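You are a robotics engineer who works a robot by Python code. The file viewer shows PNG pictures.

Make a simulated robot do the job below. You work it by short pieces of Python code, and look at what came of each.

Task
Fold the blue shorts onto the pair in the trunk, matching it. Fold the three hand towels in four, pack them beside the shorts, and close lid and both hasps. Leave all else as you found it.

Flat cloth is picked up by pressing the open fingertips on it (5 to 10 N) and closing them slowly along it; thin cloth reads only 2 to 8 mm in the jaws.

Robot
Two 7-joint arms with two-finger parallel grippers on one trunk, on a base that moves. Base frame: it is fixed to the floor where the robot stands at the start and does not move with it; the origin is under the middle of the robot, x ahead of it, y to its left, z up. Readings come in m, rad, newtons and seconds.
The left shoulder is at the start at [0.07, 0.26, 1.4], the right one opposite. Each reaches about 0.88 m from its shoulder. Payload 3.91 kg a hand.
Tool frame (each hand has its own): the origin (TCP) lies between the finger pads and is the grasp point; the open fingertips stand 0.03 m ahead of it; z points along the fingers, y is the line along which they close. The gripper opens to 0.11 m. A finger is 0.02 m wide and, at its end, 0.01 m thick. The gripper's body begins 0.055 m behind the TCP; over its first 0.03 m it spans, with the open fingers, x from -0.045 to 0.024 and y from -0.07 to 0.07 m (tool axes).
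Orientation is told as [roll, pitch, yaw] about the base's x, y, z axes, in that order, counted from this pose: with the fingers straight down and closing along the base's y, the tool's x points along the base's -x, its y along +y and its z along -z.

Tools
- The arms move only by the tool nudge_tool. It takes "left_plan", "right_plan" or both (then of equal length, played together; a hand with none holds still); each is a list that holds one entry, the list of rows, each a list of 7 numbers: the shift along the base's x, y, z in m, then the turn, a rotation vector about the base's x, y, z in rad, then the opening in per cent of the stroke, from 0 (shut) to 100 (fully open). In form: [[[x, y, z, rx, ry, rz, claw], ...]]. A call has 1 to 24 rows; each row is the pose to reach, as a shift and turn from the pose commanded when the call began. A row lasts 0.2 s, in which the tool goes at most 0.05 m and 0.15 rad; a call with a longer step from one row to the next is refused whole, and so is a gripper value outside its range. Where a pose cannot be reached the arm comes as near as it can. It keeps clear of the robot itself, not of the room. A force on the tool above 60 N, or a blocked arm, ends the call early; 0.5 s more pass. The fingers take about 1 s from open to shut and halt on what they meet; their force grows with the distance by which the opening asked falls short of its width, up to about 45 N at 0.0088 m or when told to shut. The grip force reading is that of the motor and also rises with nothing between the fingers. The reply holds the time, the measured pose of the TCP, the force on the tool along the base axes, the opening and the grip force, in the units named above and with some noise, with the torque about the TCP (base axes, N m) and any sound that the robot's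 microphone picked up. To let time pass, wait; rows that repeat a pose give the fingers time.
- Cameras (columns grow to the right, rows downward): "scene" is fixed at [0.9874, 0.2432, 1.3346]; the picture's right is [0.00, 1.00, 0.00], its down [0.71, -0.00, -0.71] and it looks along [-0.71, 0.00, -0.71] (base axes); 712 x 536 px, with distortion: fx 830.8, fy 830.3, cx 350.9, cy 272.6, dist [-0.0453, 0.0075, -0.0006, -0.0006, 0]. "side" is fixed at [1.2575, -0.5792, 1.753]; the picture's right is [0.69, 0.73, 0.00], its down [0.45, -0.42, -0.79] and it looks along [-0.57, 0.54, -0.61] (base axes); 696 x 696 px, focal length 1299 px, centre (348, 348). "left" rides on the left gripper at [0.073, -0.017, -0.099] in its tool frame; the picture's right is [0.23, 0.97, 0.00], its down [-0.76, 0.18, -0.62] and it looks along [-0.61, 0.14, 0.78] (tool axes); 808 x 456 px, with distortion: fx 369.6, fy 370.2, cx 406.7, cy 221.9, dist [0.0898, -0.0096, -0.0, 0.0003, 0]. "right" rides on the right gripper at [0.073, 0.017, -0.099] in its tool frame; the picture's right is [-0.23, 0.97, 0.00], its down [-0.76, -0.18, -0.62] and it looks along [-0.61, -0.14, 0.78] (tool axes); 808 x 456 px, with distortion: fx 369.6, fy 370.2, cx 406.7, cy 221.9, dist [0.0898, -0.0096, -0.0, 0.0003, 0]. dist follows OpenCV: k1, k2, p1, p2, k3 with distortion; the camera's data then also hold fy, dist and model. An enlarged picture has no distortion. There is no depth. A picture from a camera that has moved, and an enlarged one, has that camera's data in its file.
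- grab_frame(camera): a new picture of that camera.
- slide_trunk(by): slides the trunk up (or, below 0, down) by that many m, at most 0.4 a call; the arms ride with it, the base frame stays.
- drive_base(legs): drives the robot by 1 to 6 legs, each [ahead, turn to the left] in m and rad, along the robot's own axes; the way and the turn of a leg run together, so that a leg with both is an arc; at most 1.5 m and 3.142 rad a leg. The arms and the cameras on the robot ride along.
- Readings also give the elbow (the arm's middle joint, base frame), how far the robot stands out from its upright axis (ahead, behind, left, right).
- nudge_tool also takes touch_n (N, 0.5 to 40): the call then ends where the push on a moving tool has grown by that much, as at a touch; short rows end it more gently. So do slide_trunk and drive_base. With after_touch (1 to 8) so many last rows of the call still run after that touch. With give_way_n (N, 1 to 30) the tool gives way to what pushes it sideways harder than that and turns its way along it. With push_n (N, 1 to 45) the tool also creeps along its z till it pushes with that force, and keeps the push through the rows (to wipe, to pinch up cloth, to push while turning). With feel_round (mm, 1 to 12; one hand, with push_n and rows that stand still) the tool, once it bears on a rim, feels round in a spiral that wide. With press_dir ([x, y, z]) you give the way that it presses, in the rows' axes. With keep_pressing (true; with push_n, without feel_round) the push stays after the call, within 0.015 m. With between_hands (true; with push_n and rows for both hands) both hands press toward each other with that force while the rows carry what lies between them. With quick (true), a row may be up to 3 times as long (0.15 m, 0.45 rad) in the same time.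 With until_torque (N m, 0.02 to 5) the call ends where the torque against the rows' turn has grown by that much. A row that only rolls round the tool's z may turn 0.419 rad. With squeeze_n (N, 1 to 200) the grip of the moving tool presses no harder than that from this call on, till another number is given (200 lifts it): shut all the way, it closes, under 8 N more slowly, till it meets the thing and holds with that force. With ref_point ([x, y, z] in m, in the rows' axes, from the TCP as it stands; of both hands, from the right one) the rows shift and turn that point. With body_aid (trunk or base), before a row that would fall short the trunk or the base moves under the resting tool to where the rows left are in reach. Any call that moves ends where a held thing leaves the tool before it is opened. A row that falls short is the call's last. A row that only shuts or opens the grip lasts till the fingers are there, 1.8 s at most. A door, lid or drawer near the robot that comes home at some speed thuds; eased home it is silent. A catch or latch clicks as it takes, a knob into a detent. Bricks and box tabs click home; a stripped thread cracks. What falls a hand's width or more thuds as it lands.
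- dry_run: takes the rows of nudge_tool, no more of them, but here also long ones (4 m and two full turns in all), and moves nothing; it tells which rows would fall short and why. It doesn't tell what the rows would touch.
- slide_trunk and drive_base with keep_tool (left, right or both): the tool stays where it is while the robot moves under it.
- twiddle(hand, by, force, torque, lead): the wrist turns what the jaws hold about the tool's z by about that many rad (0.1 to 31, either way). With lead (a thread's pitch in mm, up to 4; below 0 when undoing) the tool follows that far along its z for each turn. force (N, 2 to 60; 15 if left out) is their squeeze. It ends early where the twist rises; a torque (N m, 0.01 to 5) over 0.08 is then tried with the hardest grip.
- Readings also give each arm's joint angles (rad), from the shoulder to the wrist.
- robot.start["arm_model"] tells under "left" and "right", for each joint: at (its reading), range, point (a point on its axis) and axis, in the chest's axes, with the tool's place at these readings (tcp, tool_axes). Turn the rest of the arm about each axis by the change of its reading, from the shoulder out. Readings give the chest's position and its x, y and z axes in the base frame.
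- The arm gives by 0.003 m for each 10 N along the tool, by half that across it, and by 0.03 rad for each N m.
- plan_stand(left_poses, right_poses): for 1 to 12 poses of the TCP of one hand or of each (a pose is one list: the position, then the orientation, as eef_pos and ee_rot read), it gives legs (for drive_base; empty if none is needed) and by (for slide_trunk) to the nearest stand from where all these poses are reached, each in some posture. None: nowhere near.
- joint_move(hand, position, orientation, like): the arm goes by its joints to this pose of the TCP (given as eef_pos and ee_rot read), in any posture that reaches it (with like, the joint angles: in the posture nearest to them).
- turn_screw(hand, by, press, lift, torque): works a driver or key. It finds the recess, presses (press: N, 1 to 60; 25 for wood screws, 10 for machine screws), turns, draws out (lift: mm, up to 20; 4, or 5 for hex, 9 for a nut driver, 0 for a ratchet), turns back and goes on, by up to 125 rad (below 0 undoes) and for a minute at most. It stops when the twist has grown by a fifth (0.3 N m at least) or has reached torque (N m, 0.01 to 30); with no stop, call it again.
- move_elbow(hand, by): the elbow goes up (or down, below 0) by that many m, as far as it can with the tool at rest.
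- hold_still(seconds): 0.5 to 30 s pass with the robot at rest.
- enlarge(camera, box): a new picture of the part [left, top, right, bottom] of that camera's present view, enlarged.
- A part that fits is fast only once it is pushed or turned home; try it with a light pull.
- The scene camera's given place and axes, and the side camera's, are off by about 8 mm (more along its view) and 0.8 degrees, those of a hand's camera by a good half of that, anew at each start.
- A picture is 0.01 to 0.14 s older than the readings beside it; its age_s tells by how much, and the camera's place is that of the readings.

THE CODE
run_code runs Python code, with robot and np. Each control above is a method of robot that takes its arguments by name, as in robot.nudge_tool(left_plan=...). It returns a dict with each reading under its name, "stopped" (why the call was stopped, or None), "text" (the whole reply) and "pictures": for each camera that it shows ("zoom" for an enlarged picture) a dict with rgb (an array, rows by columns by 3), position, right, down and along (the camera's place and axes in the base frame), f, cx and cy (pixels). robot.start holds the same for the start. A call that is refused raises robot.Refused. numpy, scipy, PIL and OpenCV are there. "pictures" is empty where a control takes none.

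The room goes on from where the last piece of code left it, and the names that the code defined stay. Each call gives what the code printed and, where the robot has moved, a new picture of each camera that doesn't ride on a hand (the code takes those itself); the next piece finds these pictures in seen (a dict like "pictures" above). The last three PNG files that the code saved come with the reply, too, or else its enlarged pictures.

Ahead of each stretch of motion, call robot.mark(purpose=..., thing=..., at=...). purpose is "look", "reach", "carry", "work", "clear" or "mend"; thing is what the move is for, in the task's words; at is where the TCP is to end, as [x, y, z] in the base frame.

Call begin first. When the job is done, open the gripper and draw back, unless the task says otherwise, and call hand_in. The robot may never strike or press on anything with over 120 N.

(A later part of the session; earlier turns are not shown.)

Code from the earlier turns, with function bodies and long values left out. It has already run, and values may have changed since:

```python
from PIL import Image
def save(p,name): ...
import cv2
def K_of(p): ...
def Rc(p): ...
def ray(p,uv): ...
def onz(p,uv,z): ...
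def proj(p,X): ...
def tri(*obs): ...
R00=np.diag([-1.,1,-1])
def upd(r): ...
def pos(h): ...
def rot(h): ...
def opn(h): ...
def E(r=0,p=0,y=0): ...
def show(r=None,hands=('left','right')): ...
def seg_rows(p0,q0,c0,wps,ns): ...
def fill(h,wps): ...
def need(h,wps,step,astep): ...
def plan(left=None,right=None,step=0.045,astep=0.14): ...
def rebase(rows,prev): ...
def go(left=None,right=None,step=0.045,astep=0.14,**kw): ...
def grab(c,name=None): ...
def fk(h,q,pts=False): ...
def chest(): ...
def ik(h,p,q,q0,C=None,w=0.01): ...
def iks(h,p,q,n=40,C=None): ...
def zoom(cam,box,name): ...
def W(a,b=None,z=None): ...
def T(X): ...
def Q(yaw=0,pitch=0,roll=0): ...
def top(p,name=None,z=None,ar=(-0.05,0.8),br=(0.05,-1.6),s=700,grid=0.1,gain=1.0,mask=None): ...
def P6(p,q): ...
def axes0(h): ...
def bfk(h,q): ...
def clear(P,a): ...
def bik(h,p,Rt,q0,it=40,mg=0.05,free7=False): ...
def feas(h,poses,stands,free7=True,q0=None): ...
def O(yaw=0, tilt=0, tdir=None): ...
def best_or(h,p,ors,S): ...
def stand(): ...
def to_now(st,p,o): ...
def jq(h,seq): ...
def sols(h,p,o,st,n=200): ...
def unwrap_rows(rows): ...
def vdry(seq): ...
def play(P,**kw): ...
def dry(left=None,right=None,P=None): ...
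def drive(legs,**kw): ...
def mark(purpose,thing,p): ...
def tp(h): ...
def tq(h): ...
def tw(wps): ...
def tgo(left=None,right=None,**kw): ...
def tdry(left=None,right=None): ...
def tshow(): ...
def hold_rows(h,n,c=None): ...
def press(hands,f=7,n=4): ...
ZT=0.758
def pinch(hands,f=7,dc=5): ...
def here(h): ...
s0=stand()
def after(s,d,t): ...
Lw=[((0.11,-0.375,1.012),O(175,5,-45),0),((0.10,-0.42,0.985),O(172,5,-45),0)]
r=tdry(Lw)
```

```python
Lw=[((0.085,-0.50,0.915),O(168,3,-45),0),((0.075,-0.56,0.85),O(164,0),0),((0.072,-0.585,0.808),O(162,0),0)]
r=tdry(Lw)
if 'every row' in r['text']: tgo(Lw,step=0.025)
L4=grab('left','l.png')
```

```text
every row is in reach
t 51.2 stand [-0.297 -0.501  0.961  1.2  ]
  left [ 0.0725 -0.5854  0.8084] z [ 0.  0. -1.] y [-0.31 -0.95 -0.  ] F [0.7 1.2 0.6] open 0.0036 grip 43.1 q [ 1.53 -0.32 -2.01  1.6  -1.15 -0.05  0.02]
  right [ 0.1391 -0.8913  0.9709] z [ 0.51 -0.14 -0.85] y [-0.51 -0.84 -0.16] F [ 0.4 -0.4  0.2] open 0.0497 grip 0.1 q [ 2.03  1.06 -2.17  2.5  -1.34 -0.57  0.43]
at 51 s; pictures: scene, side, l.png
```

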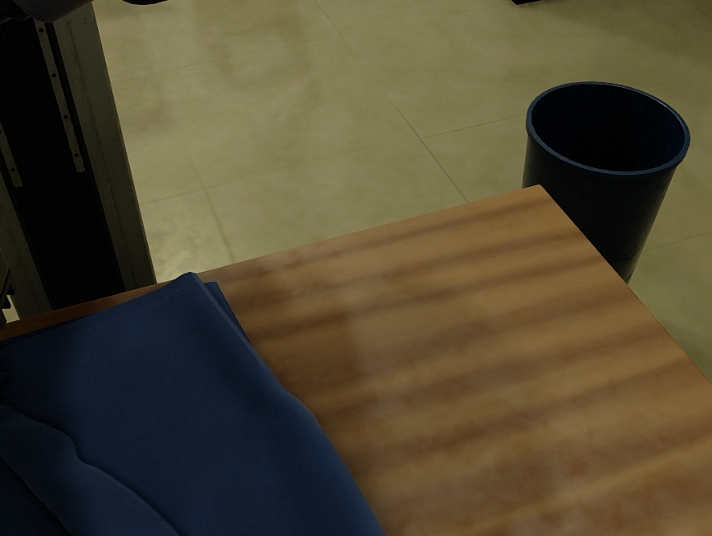

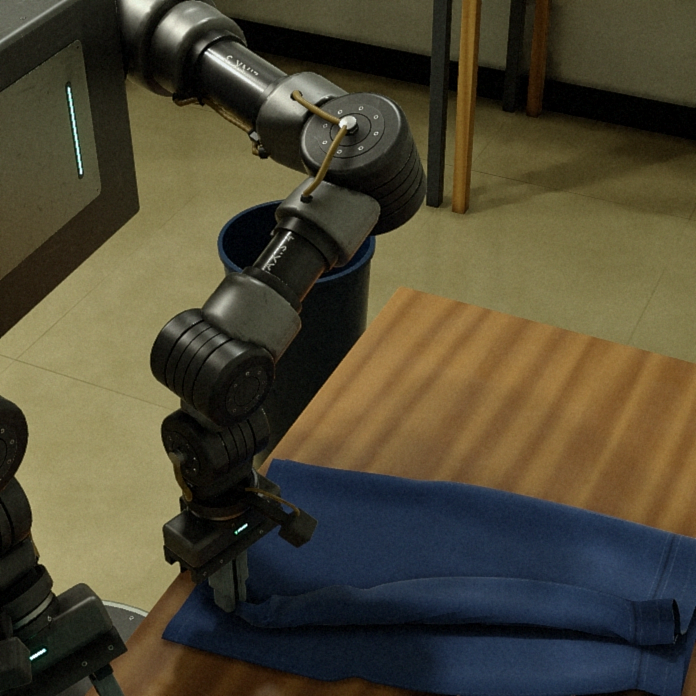

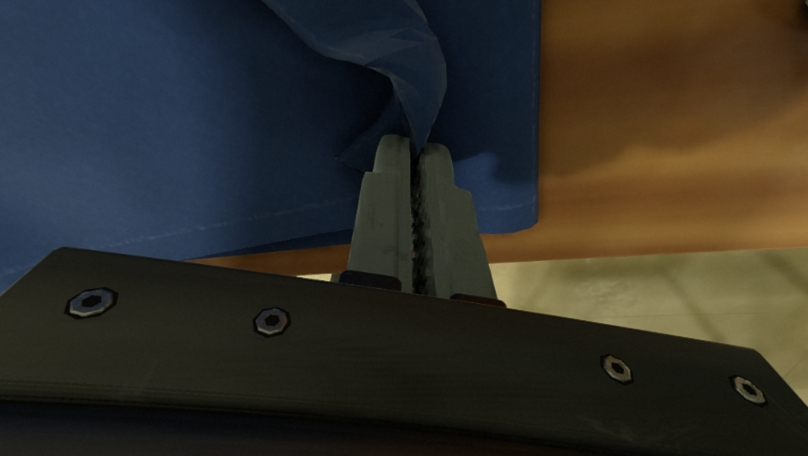

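```python
def zoomb(cam,box,name,g=1.0):
    p=robot.enlarge(camera=cam,box=box)['pictures']['zoom'];Image.fromarray(np.clip(p['rgb']*g,0,255).astype(np.uint8)).save(name);return p
Za=zoomb('side',[160,430,696,696],'z1.png',1.9);Zb=zoomb('scene',[0,250,400,536],'z2.png',2.4)
R5=grab('right','r.png')
D=seen['side'];S=seen['scene']
print(T(tri((S,(78,460)),(D,(352,587)))[0]),tri((S,(78,460)),(D,(352,587)))[1])
print('top inner',T(tri((S,(192,272)),(D,(272,460)))[0]),'low inner',T(onz(S,(217,282),0.761)))
```

```text
[ 0.1764 -0.5232  0.766 ] [0.0025, 0.0025]
top inner [ 0.0123 -0.3907  0.7691] low inner [ 0.0215 -0.3689  0.761 ]
at 52 s; pictures: z1.png, z2.png, r.png
```

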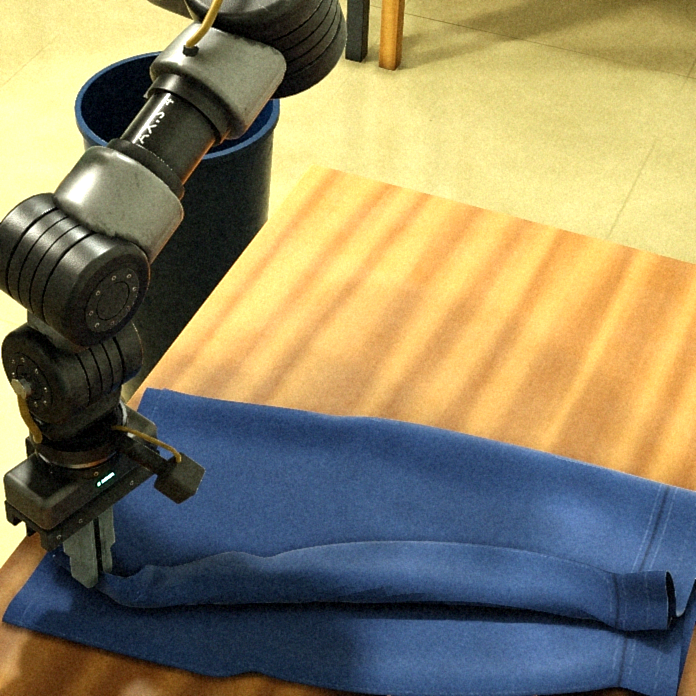

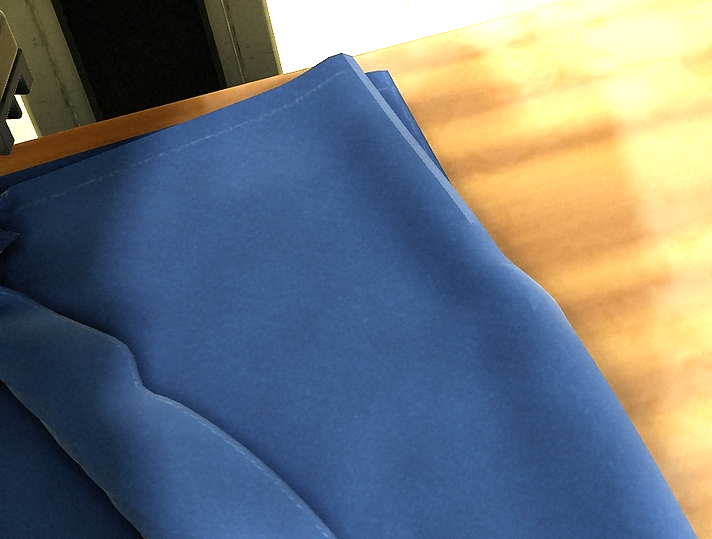

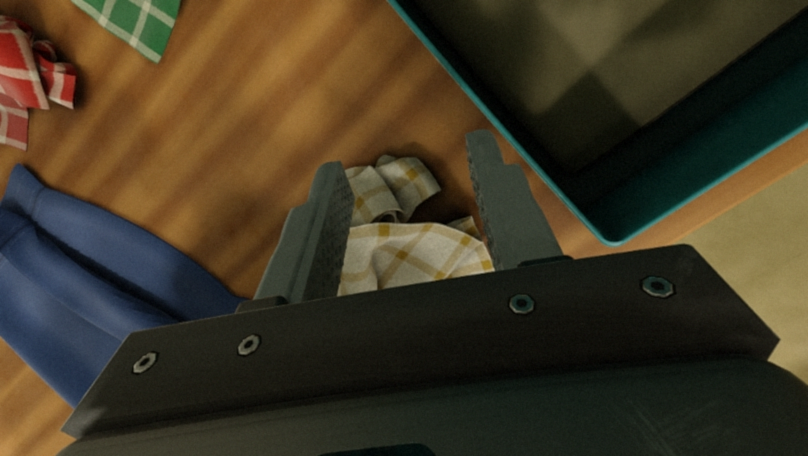

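```python
Lw=[((0.072,-0.585,0.802),O(164,0),12),((0.070,-0.590,0.801),O(166,5,-90),20),((0.066,-0.625,0.803),O(170,15,-90),20),((0.064,-0.665,0.805),O(174,25,-90),20)]
r=tdry(Lw)
if 'every row' in r['text']:
    mark('work','blue shorts',(0.064,-0.665,0.805))
    tgo(Lw,step=0.01,astep=0.06)
L4=grab('left','l.png')
```

```text
every row is in reach
t 54.4 stand [-0.297 -0.501  0.954  1.2  ]
  left [ 0.064  -0.6643  0.8048] z [ 0.   -0.43 -0.9 ] y [-0.1  -0.9   0.43] F [0.2 0.2 0.1] open 0.0216 grip 0.1 q [ 1.36 -0.19 -1.91  1.64 -0.83 -0.31  0.03]
  right [ 0.1388 -0.8917  0.9708] z [ 0.51 -0.14 -0.85] y [-0.51 -0.84 -0.16] F [ 0.4 -0.4  0.3] open 0.0497 grip 0.0 q [ 2.03  1.06 -2.17  2.5  -1.34 -0.57  0.43]
at 54 s; pictures: scene, side, l.png
```

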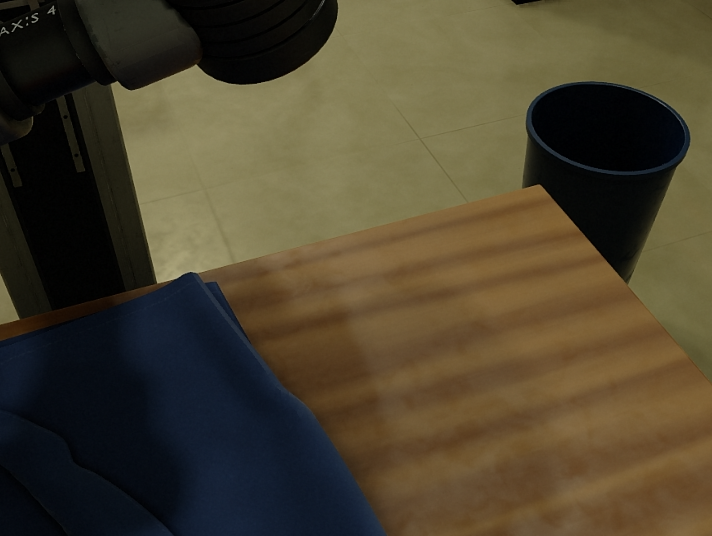

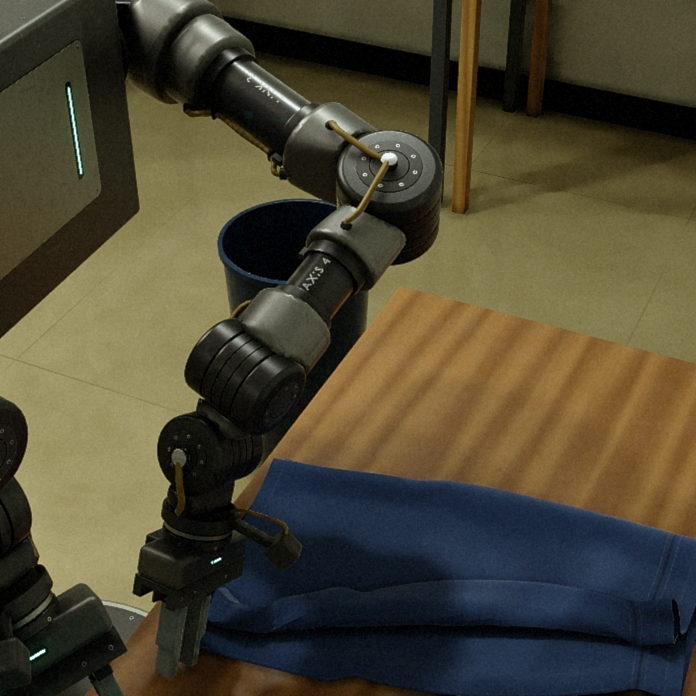

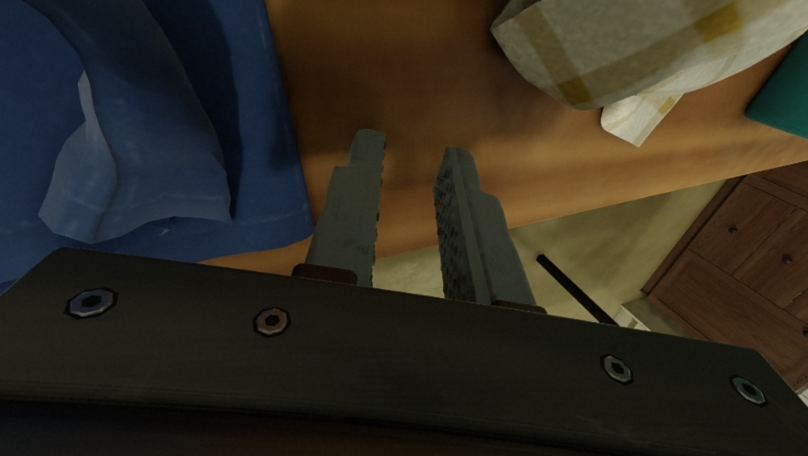

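```python
D=seen['side'];S=seen['scene']
_=top(D,'t1.png',z=0.768,ar=(-0.03,0.55),br=(-0.25,-0.72),s=1400,gain=2,grid=0.05)
_=top(S,'t2.png',z=0.768,ar=(-0.03,0.55),br=(-0.25,-0.72),s=1400,gain=2.5,grid=0.05)
R5=grab('right');_=top(R5,'t3.png',z=0.768,ar=(-0.03,0.55),br=(-0.25,-0.72),s=1400,gain=2,grid=0.05)
```

```text
at 54 s; pictures: t1.png, t2.png, t3.png
```

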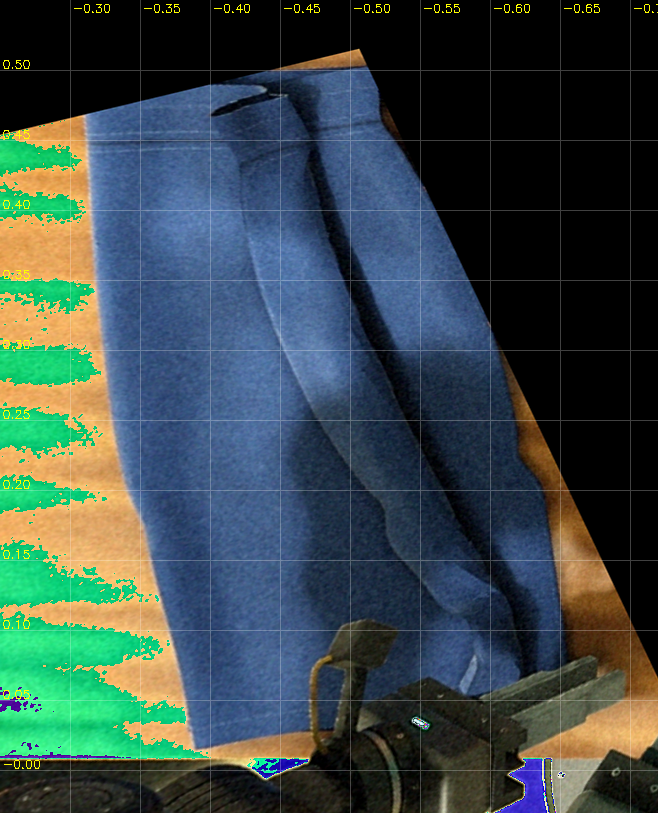

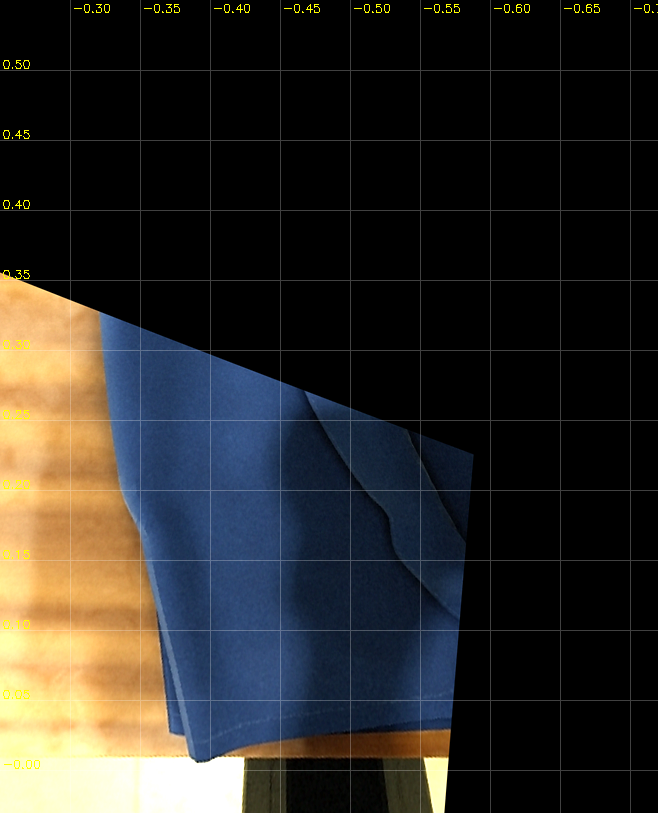

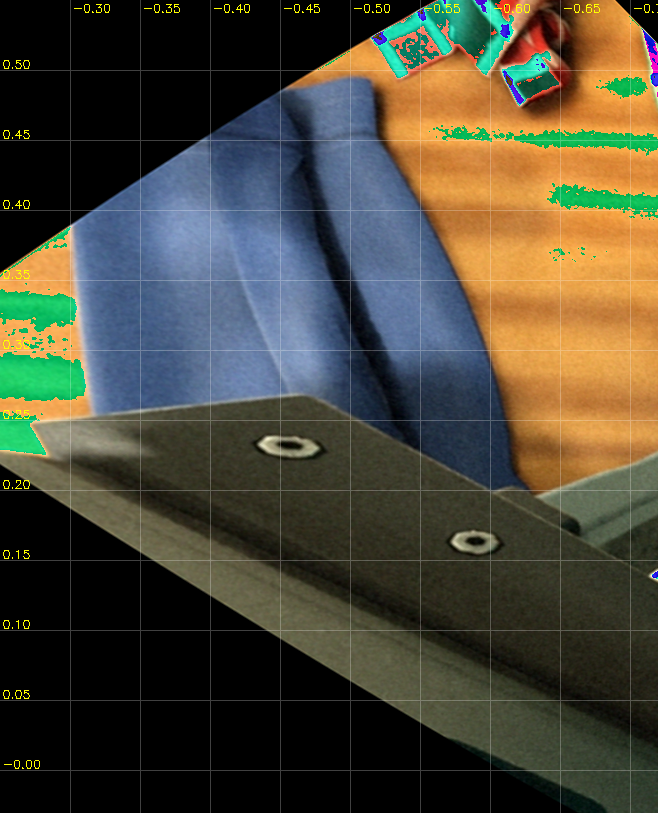

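```python
def top(p,name=None,z=None,ar=(-0.05,0.8),br=(0.05,-1.6),s=700,grid=0.1,gain=1.0,pts=None):
    z=ZT if z is None else z
    A=np.arange(ar[1],ar[0],-1/s);B=np.arange(br[0],br[1],-1/s)
    bb,aa=np.meshgrid(B,A);X=W(np.c_[aa.ravel(),bb.ravel(),np.full(aa.size,z)])
    uv=proj(p,X).reshape(*aa.shape,2).astype(np.float32)
    im=cv2.remap(p['rgb'],uv[...,0],uv[...,1],cv2.INTER_CUBIC)
    im=np.clip(im.astype(float)*gain,0,255).astype(np.uint8)
    o=im.copy()
    if grid:
        g=o.copy();As=np.arange(np.ceil(ar[0]/grid)*grid,ar[1],grid);Bs=np.arange(np.ceil(br[1]/grid)*grid,br[0],grid)
        for a in As: y=int(round((ar[1]-a)*s));cv2.line(g,(0,y),(o.shape[1],y),(255,255,255),1)
        for b in Bs: x=int(round((br[0]-b)*s));cv2.line(g,(x,0),(x,o.shape[0]),(255,255,255),1)
        o=cv2.addWeighted(o,0.75,g,0.25,0)
        for a in As: cv2.putText(o,'%.2f'%a,(2,int(round((ar[1]-a)*s))-2),0,0.4,(255,255,0),1)
        for b in Bs: cv2.putText(o,'%.2f'%b,(int(round((br[0]-b)*s))+2,12),0,0.4,(255,255,0),1)
    for q in (pts or []): cv2.circle(o,(int((br[0]-q[1])*s),int((ar[1]-q[0])*s)),3,(255,0,255),-1)
    if name: Image.fromarray(o).save(name)
    return o
Lw=[((0.075,-0.63,0.86),O(168,25,-85),40),((0.18,-0.42,0.86),O(130,30,-65),100),((0.213,-0.374,0.806),O(119,30,-61),100)]
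Rw=[((0.17,-0.85,0.96),O(145,28,-10),60),((0.26,-0.56,0.90),O(124,12,100),100),((0.264,-0.484,0.83),O(119,15,119),100)]
r=tdry(Lw,Rw+[((0.31,-0.584,0.80),None,100)]) if False else tdry(Lw+[Lw[-1]],Rw+[((0.31,-0.584,0.80),None,100)])
if 'every row' in r['text']:
    mark('reach','blue shorts',(0.264,-0.484,0.83))
    tgo(Lw,Rw,step=0.04)
    L4=grab('left','l.png');R4=grab('right','r.png')
```

```text
every row is in reach
t 57.7 stand [-0.297 -0.501  0.954  1.2  ]
  left [ 0.2121 -0.3743  0.8061] z [ 0.24 -0.43 -0.87] y [-0.88 -0.48  0.  ] F [0.1 0.2 0.4] open 0.1102 grip 0.1 q [ 1.52  0.53 -2.14  1.86 -0.48 -0.27 -1.5 ]
  right [ 0.2633 -0.4844  0.8303] z [-0.13  0.23 -0.97] y [-0.87 -0.49 -0.  ] F [-0.7 -0.6 -0.4] open 0.1098 grip 0.0 q [ 1.51 -0.01 -1.94  1.12 -1.04  0.31  0.7 ]
at 58 s; pictures: scene, side, l.png, r.png
```

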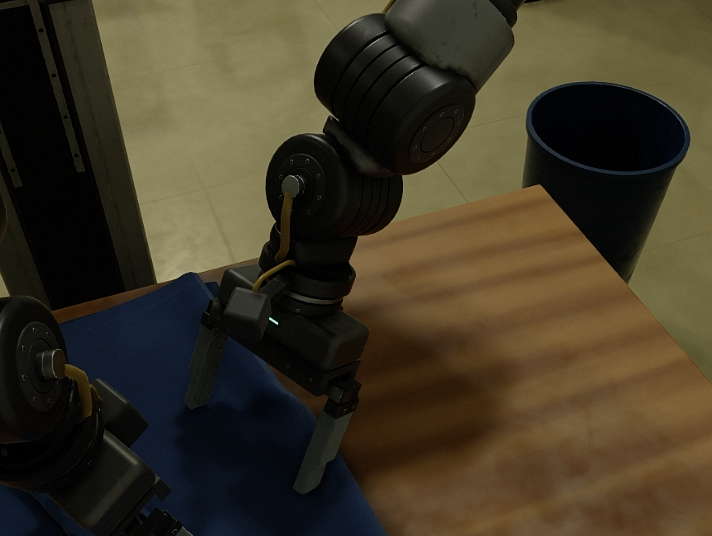

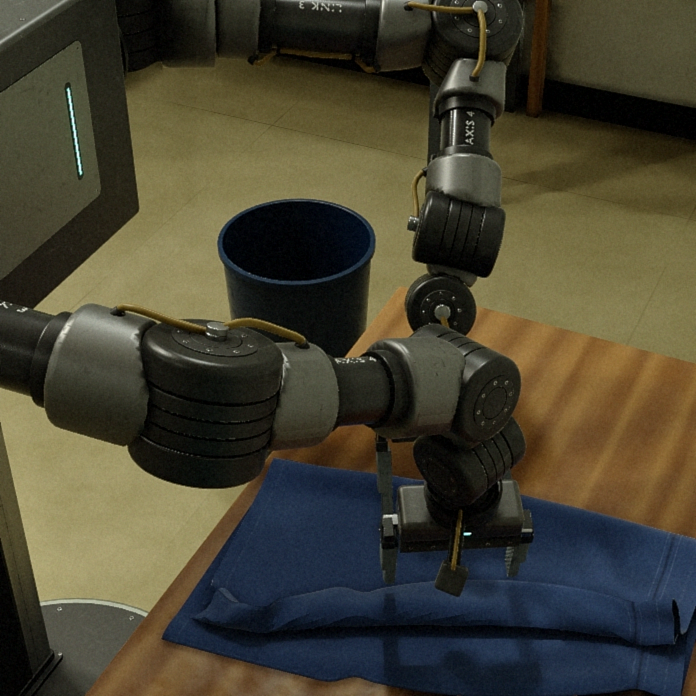

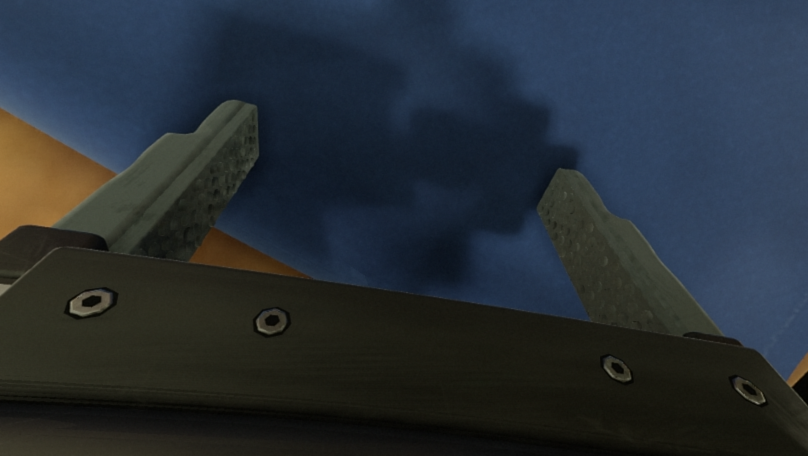

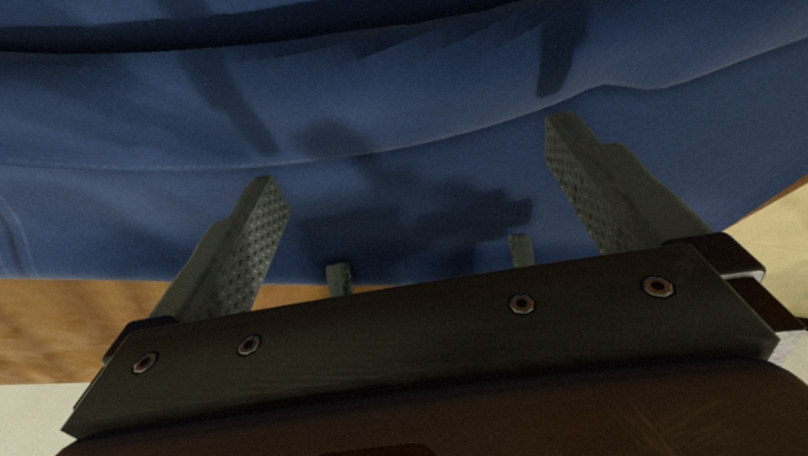

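```python
print(T(onz(R4,[(280,165),(560,99),(400,150)],0.768)))
mark('work','blue shorts',(0.264,-0.484,0.80))
r=play({'left':hold_rows('left',3)},push_n=8,press_dir=[0,0,-1],keep_pressing=True);tshow()
tgo(None,[((0.265,-0.485,0.805),None,100)],step=0.0125)
r=play({'right':hold_rows('right',2)},push_n=2.5,press_dir=[0,0,-1]);tshow()
R4=grab('right','r.png')
```

```text
[[ 0.3113 -0.4341  0.768 ]
 [ 0.1949 -0.5021  0.768 ]
 [ 0.2555 -0.4581  0.768 ]]
t 58.7 stand [-0.297 -0.5    0.961  1.2  ]
  left [ 0.2127 -0.3737  0.7973] z [ 0.24 -0.43 -0.87] y [-0.88 -0.48  0.  ] F [0.4 0.3 0.4] open 0.1102 grip 0.0 q [ 1.5   0.53 -2.14  1.84 -0.46 -0.27 -1.52]
  right [ 0.2639 -0.4836  0.8303] z [-0.13  0.23 -0.97] y [-0.87 -0.49  0.  ] F [-0.4 -0.4 -0.6] open 0.1098 grip 0.1 q [ 1.52 -0.01 -1.94  1.11 -1.04  0.31  0.7 ]
t 60.5 stand [-0.298 -0.5    0.961  1.2  ]
  left [ 0.2127 -0.3737  0.7948] z [ 0.24 -0.44 -0.87] y [-0.87 -0.48  0.  ] F [-1.5  0.9  8.4] open 0.1102 grip 0.1 q [ 1.49  0.53 -2.14  1.83 -0.46 -0.28 -1.52]
  right [ 0.2644 -0.4855  0.8046] z [-0.12  0.23 -0.97] y [-0.87 -0.49 -0.  ] F [-0.7  0.1  0. ] open 0.1098 grip 0.0 q [ 1.47 -0.03 -1.96  1.05 -1.02  0.31  0.66]
t 61.2 stand [-0.298 -0.5    0.954  1.2  ]
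  left [ 0.2127 -0.3737  0.7948] z [ 0.24 -0.44 -0.87] y [-0.87 -0.48  0.  ] F [-1.4  0.9  8.2] open 0.1102 grip 0.1 q [ 1.49  0.53 -2.14  1.83 -0.46 -0.28 -1.52]
  right [ 0.2643 -0.4859  0.8031] z [-0.12  0.23 -0.97] y [-0.87 -0.49 -0.  ] F [-0.3 -0.2 -0.1] open 0.1098 grip 0.0 q [ 1.47 -0.03 -1.97  1.05 -1.02  0.31  0.66]
at 61 s; pictures: scene, side, r.png
```

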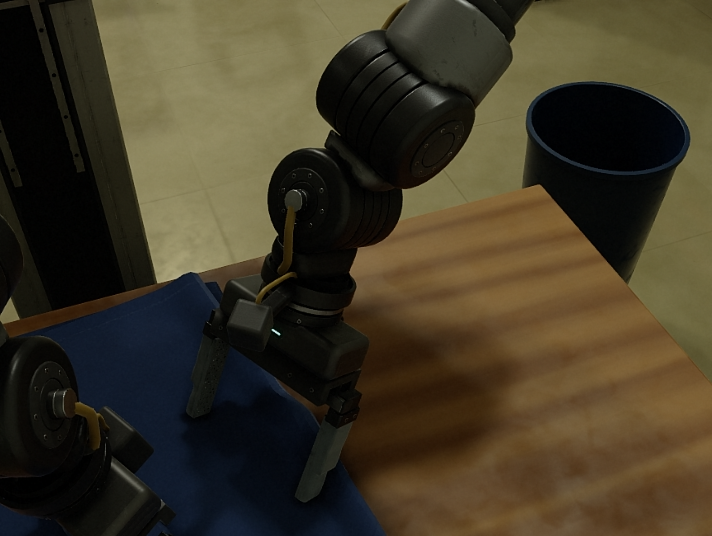

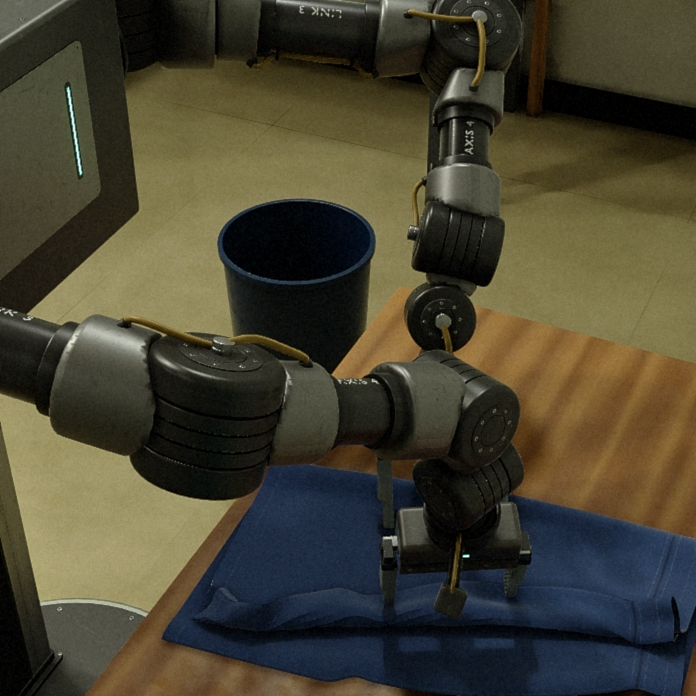

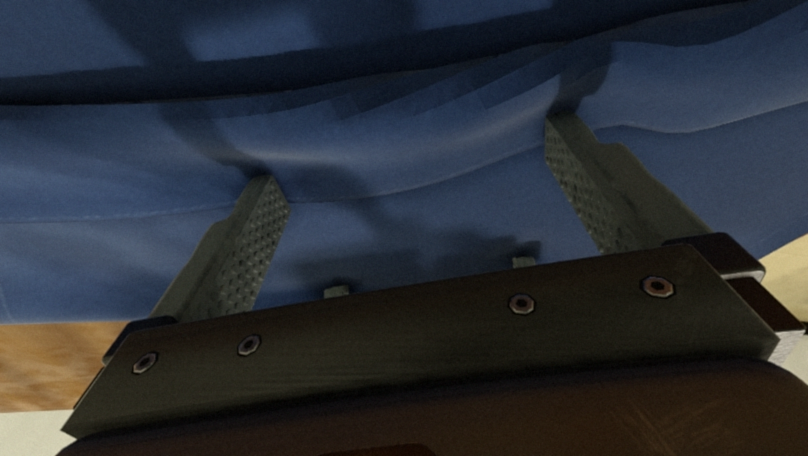

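```python
mark('work','blue shorts',(0.311,-0.586,0.797))
tgo(None,[((0.2635,-0.484,0.7975),None,100)],step=0.004)
r=play({'right':hold_rows('right',3)},push_n=2.5,press_dir=[0,0,-1]);tshow()
p=tp('right')
tgo(None,[(p+[0.025,-0.055,0],None,100)],step=0.008,push_n=2.5,press_dir=[0,0,-1])
R4=grab('right','r.png')
```

```text
t 62.2 stand [-0.298 -0.501  0.954  1.2  ]
  left [ 0.2127 -0.3737  0.7949] z [ 0.24 -0.44 -0.87] y [-0.87 -0.48  0.  ] F [-0.9  1.   7.5] open 0.1102 grip 0.1 q [ 1.49  0.53 -2.14  1.83 -0.45 -0.28 -1.52]
  right [ 0.2641 -0.4849  0.7984] z [-0.13  0.23 -0.97] y [-0.87 -0.49  0.  ] F [-0.3 -1.   3.8] open 0.1098 grip 0.0 q [ 1.46 -0.03 -1.97  1.04 -1.01  0.31  0.65]
t 63.3 stand [-0.298 -0.501  0.954  1.2  ]
  left [ 0.2127 -0.3737  0.7948] z [ 0.24 -0.44 -0.87] y [-0.87 -0.48  0.  ] F [-1.3  1.   7.8] open 0.1102 grip 0.0 q [ 1.49  0.53 -2.14  1.83 -0.46 -0.28 -1.52]
  right [ 0.264  -0.4848  0.7986] z [-0.12  0.23 -0.97] y [-0.87 -0.49 -0.  ] F [-0.  -0.9  3. ] open 0.1098 grip 0.2 q [ 1.46 -0.03 -1.97  1.04 -1.01  0.31  0.66]
t 65.3 stand [-0.298 -0.501  0.954  1.2  ]
  left [ 0.2127 -0.3737  0.7948] z [ 0.24 -0.44 -0.87] y [-0.87 -0.48  0.  ] F [-1.3  1.   8.1] open 0.1102 grip 0.1 q [ 1.49  0.53 -2.14  1.83 -0.46 -0.28 -1.52]
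  right [ 0.2886 -0.5394  0.7974] z [-0.13  0.23 -0.97] y [-0.87 -0.49 -0.  ] F [-0.3 -0.1  0.2] open 0.1098 grip 0.0 q [ 1.47  0.05 -2.    1.02 -1.01  0.36  0.56]
at 66 s; pictures: scene, side, r.png
```

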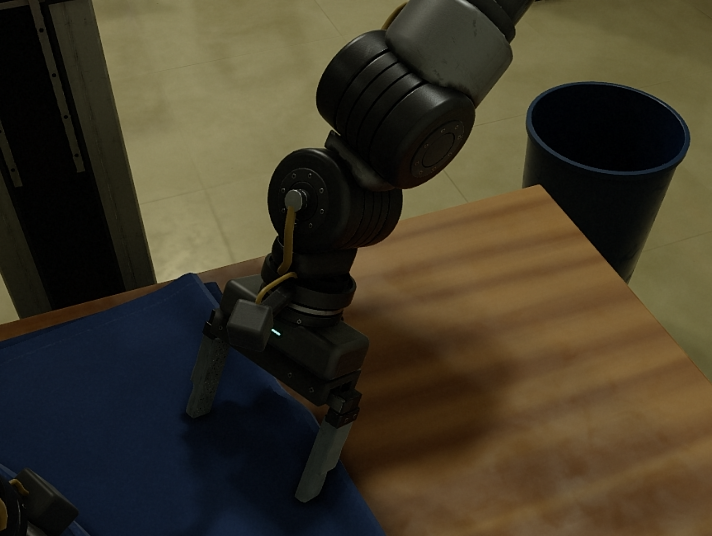

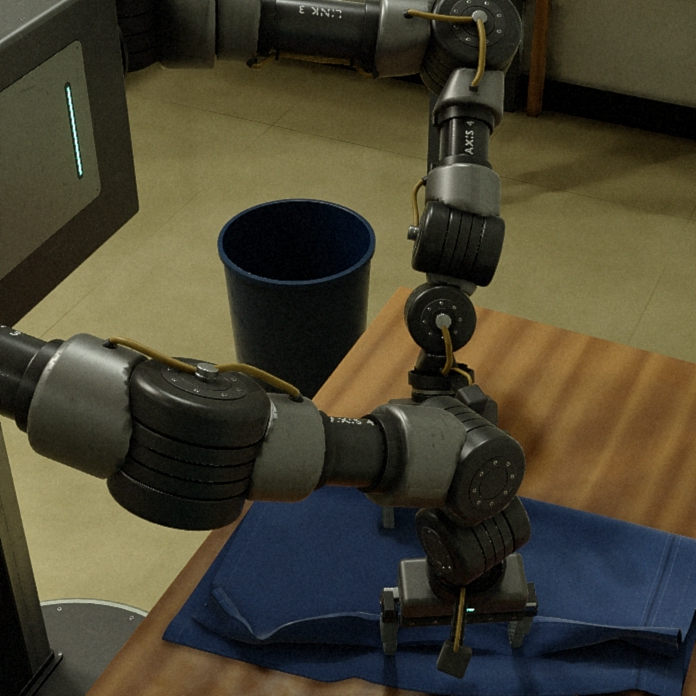

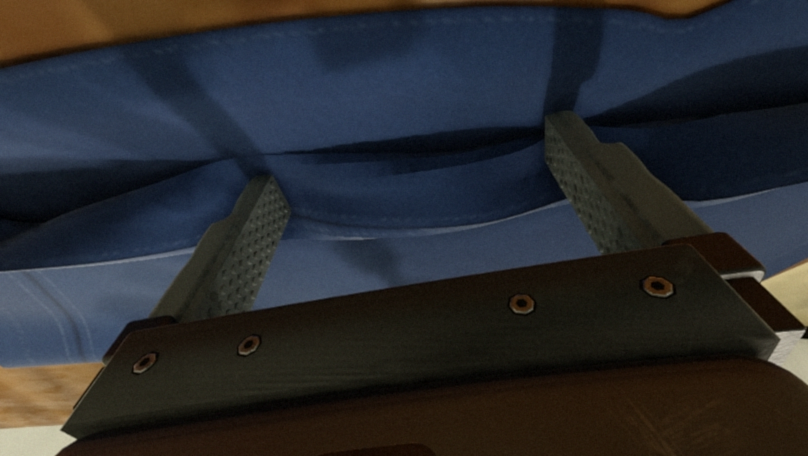

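```python
p=tp('right')
tgo(None,[(p+[0.016,-0.036,-0.001],None,100)],step=0.008,push_n=2.5,press_dir=[0,0,-1])
R4=grab('right','r.png')
```

```text
t 67.0 stand [-0.298 -0.5    0.966  1.2  ]
  left [ 0.2127 -0.3737  0.7949] z [ 0.24 -0.44 -0.87] y [-0.87 -0.48  0.  ] F [-0.6  0.2  7.5] open 0.1102 grip 0.1 q [ 1.49  0.53 -2.14  1.83 -0.45 -0.28 -1.52]
  right [ 0.3043 -0.5738  0.7935] z [-0.12  0.23 -0.97] y [-0.87 -0.49 -0.  ] F [-2.1  2.3  3.1] open 0.1098 grip 0.1 q [ 1.46  0.09 -2.02  0.96 -1.    0.4   0.48]
at 67 s; pictures: scene, side, r.png
```

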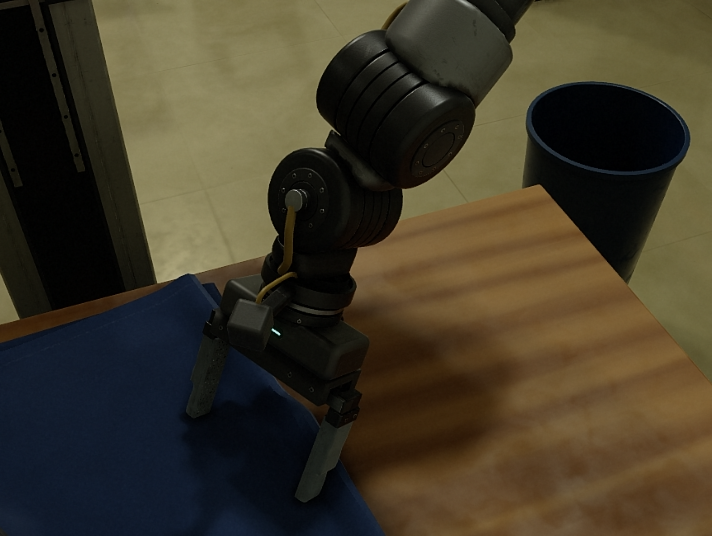

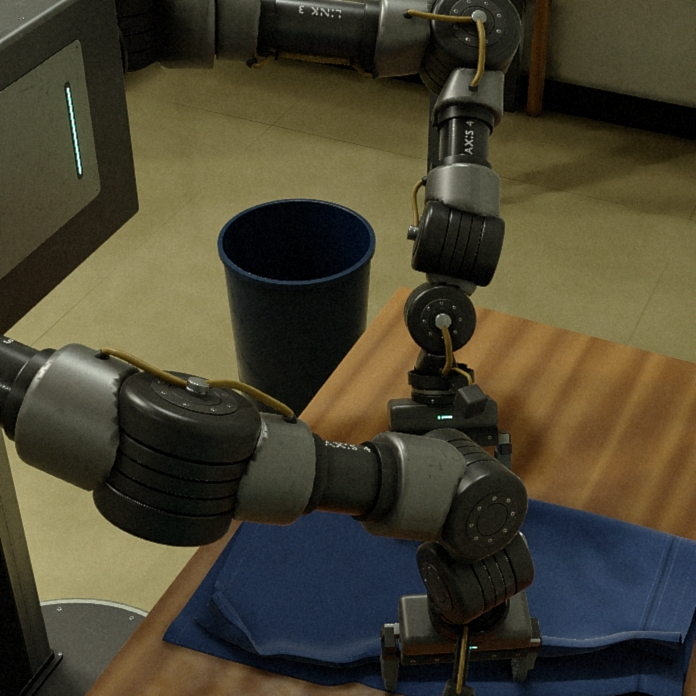

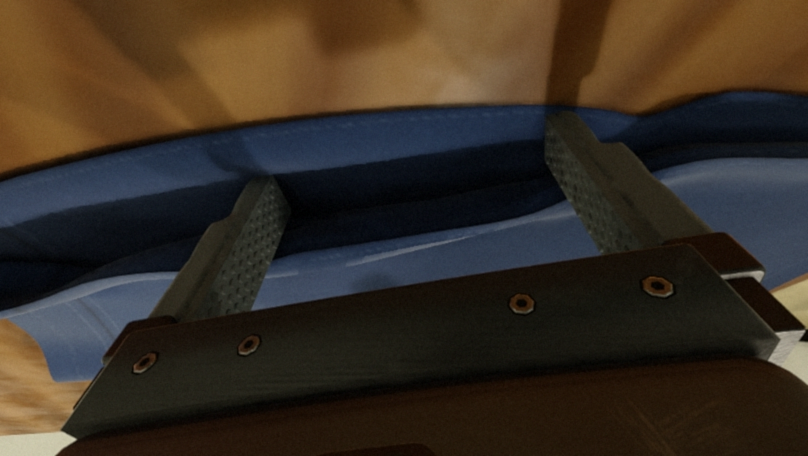

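```python
p=tp('right')
mark('clear','blue shorts',p+[0.02,-0.05,0.07])
tgo(None,[(p+[0.003,-0.007,0.005],None,100),(p+[0.02,-0.045,0.02],None,100),(p+[0.02,-0.05,0.07],None,100)],step=0.02)
R4=grab('right','r.png')
```

```text
t 69.0 stand [-0.298 -0.5    0.961  1.2  ]
  left [ 0.2129 -0.3738  0.7948] z [ 0.24 -0.44 -0.87] y [-0.87 -0.48  0.  ] F [-1.   0.6  7.8] open 0.1102 grip 0.0 q [ 1.49  0.53 -2.14  1.83 -0.45 -0.28 -1.52]
  right [ 0.3245 -0.6255  0.8626] z [-0.12  0.23 -0.97] y [-0.87 -0.49 -0.  ] F [-0.4 -0.4 -0.5] open 0.1098 grip 0.1 q [ 1.59  0.2  -2.01  1.03 -1.09  0.48  0.42]
at 69 s; pictures: scene, side, r.png
```

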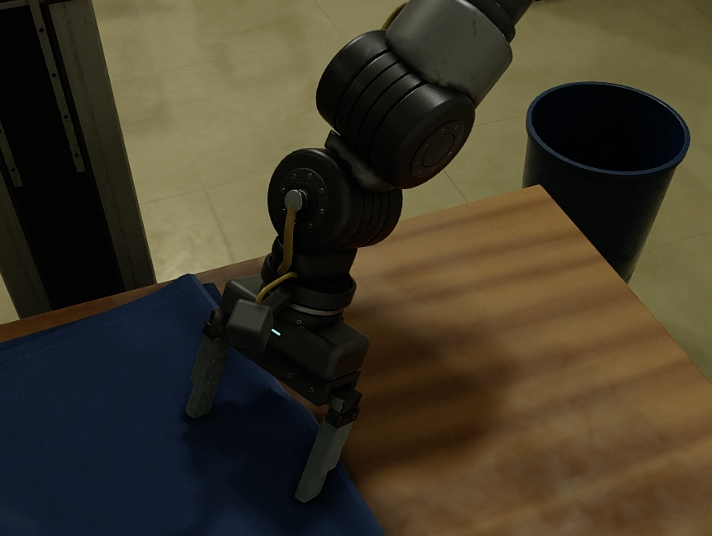

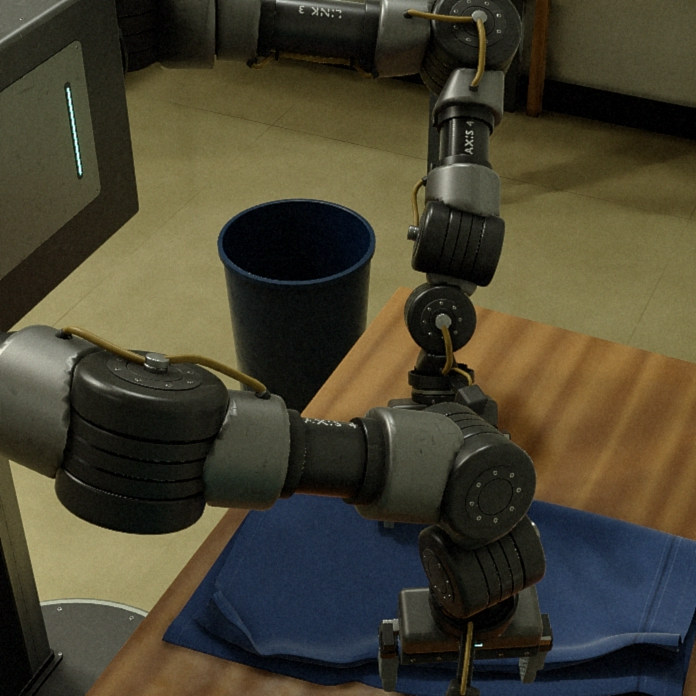

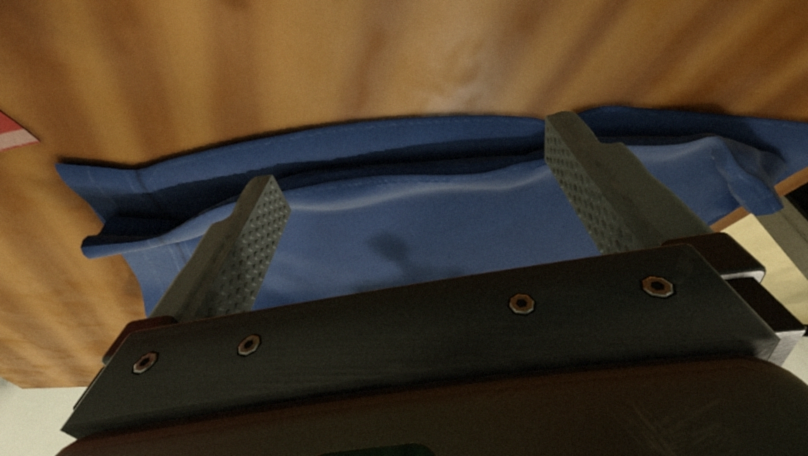

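```python
def tipoff(o,claw):
    M=o.as_matrix()@R00;g=claw/100*0.11/2
    C=np.array([[x,s*(g+y),0.03] for x in(-.01,.01) for s in(-1,1) for y in(0,.009)])@M.T
    z=C[:,2].min();k=C[:,2]<z+0.002
    return np.r_[C[k,:2].mean(0),z]
def at(p,o,claw): return (np.array(p)-tipoff(o,claw),o,claw)
_=top(R4,'t1.png',z=0.768,ar=(-0.03,0.55),br=(-0.3,-0.72),s=1400,gain=2,grid=0.05)
_=top(seen['side'],'t2.png',z=0.768,ar=(-0.03,0.55),br=(-0.3,-0.72),s=1400,gain=2,grid=0.05)
```

```text
at 69 s; pictures: t1.png, t2.png
```

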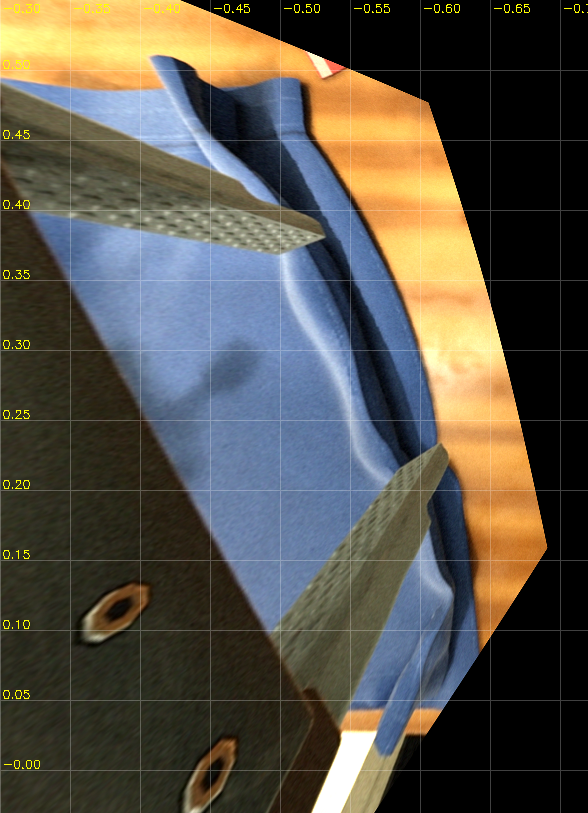

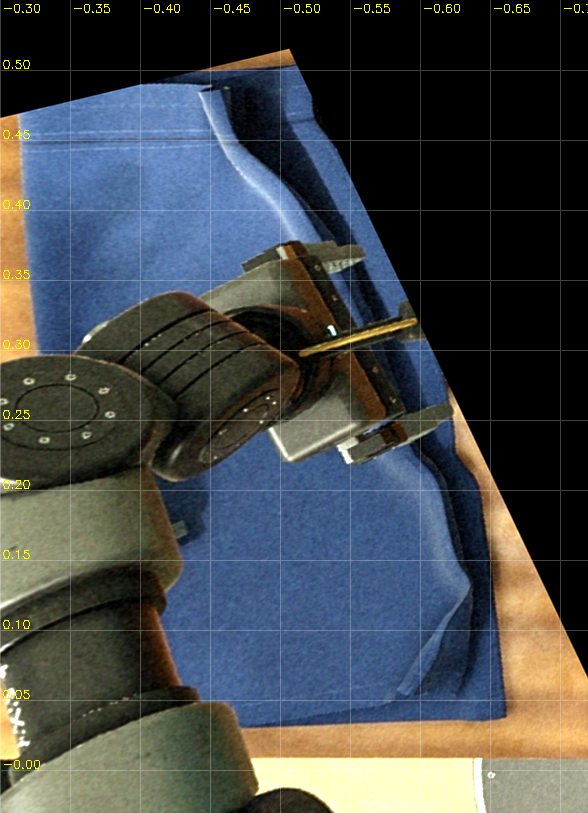

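```python
o1=O(165,40,20);o2=O(165,25,30);o3=O(165,10,60)
Ra=[at((0.42,-0.47,0.84),O(150,30,30),30),at((0.458,-0.42,0.80),o1,0),at((0.46,-0.42,0.7665),o1,0)]
Rb=[at((0.466,-0.505,0.7665),o1,0),at((0.40,-0.535,0.7665),O(165,35,22),0),at((0.30,-0.58,0.7665),o2,0),at((0.21,-0.605,0.7665),O(165,16,40),0),at((0.14,-0.62,0.7665),o3,0)]
r=tdry(None,Ra+Rb)
if 'every row' in r['text']:
    mark('reach','blue shorts',Ra[-1][0]);tgo(None,Ra,step=0.03)
    R4=grab('right','z1.png')
    mark('work','blue shorts',Rb[-1][0]);tgo(None,Rb,step=0.018,touch_n=6) if False else tgo(None,Rb,step=0.018)
    R4=grab('right','r.png')
```

```text
every row is in reach
t 72.6 stand [-0.298 -0.5    0.961  1.201]
  left [ 0.2129 -0.3738  0.7948] z [ 0.24 -0.44 -0.87] y [-0.87 -0.48  0.  ] F [-0.9  0.   7.9] open 0.1102 grip 0.1 q [ 1.49  0.53 -2.14  1.83 -0.45 -0.28 -1.53]
  right [ 0.4508 -0.4217  0.798 ] z [ 0.6   0.22 -0.77] y [-0.14 -0.92 -0.37] F [-0.  -0.9  0.8] open 0.0 grip 34.9 q [ 1.28 -0.41 -2.51  0.26 -0.45  0.16 -0.05]
t 78.7 stand [-0.298 -0.501  0.954  1.199]
  left [ 0.2133 -0.3743  0.7948] z [ 0.24 -0.44 -0.87] y [-0.88 -0.48  0.  ] F [0.6 0.5 8.3] open 0.1102 grip 0.1 q [ 1.49  0.53 -2.14  1.83 -0.45 -0.28 -1.53]
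  right [ 0.1435 -0.621   0.7979] z [ 0.09  0.15 -0.98] y [-0.25 -0.95 -0.17] F [ 0.1 -0.4 -0.2] open 0.0 grip 34.9 q [ 1.37  0.44 -1.83  1.96 -1.16 -0.38  0.16]
at 79 s; pictures: scene, side, z1.png, r.png
```

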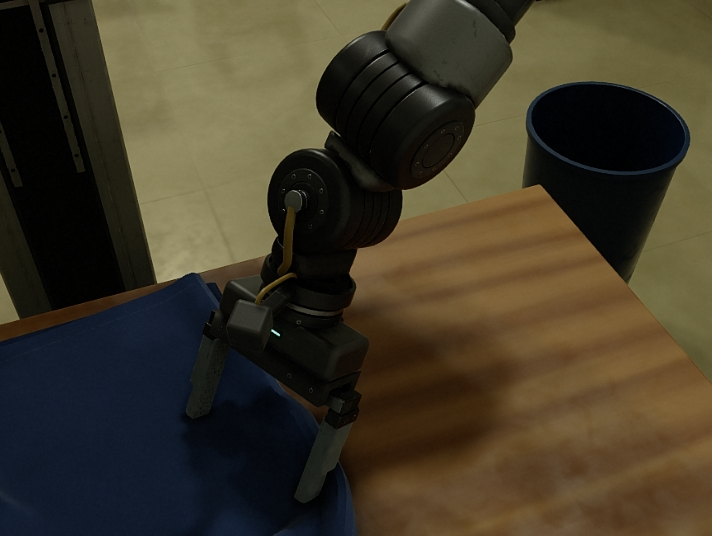

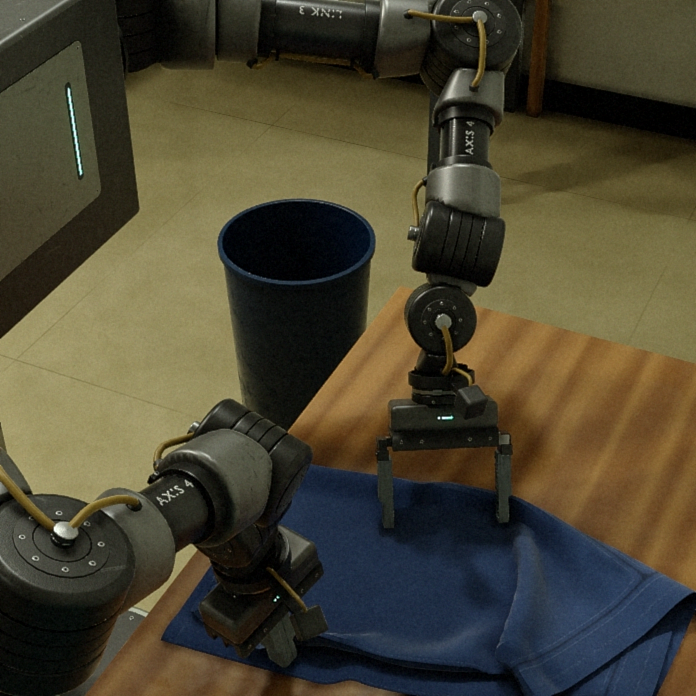

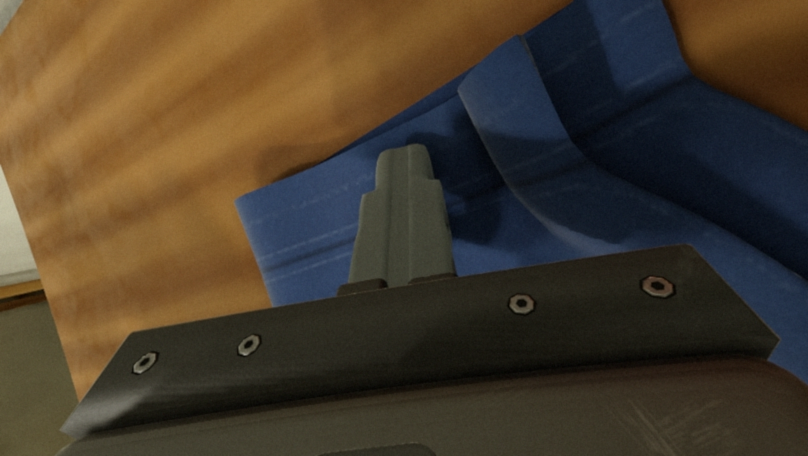

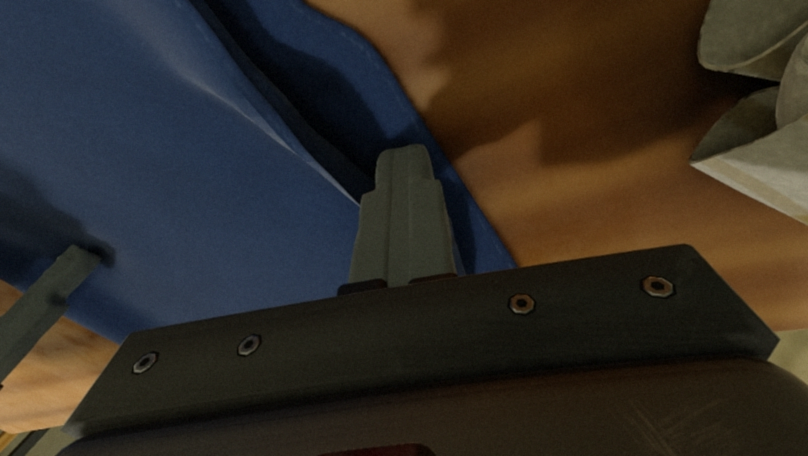

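```python
Za=zoomb('side',[150,420,696,696],'z1.png',1.9)
_=top(seen['side'],'t2.png',z=0.766,ar=(-0.03,0.55),br=(-0.3,-0.72),s=1400,gain=2,grid=0.05)
L4=grab('left','l.png')
```

```text
at 79 s; pictures: z1.png, t2.png, l.png
```

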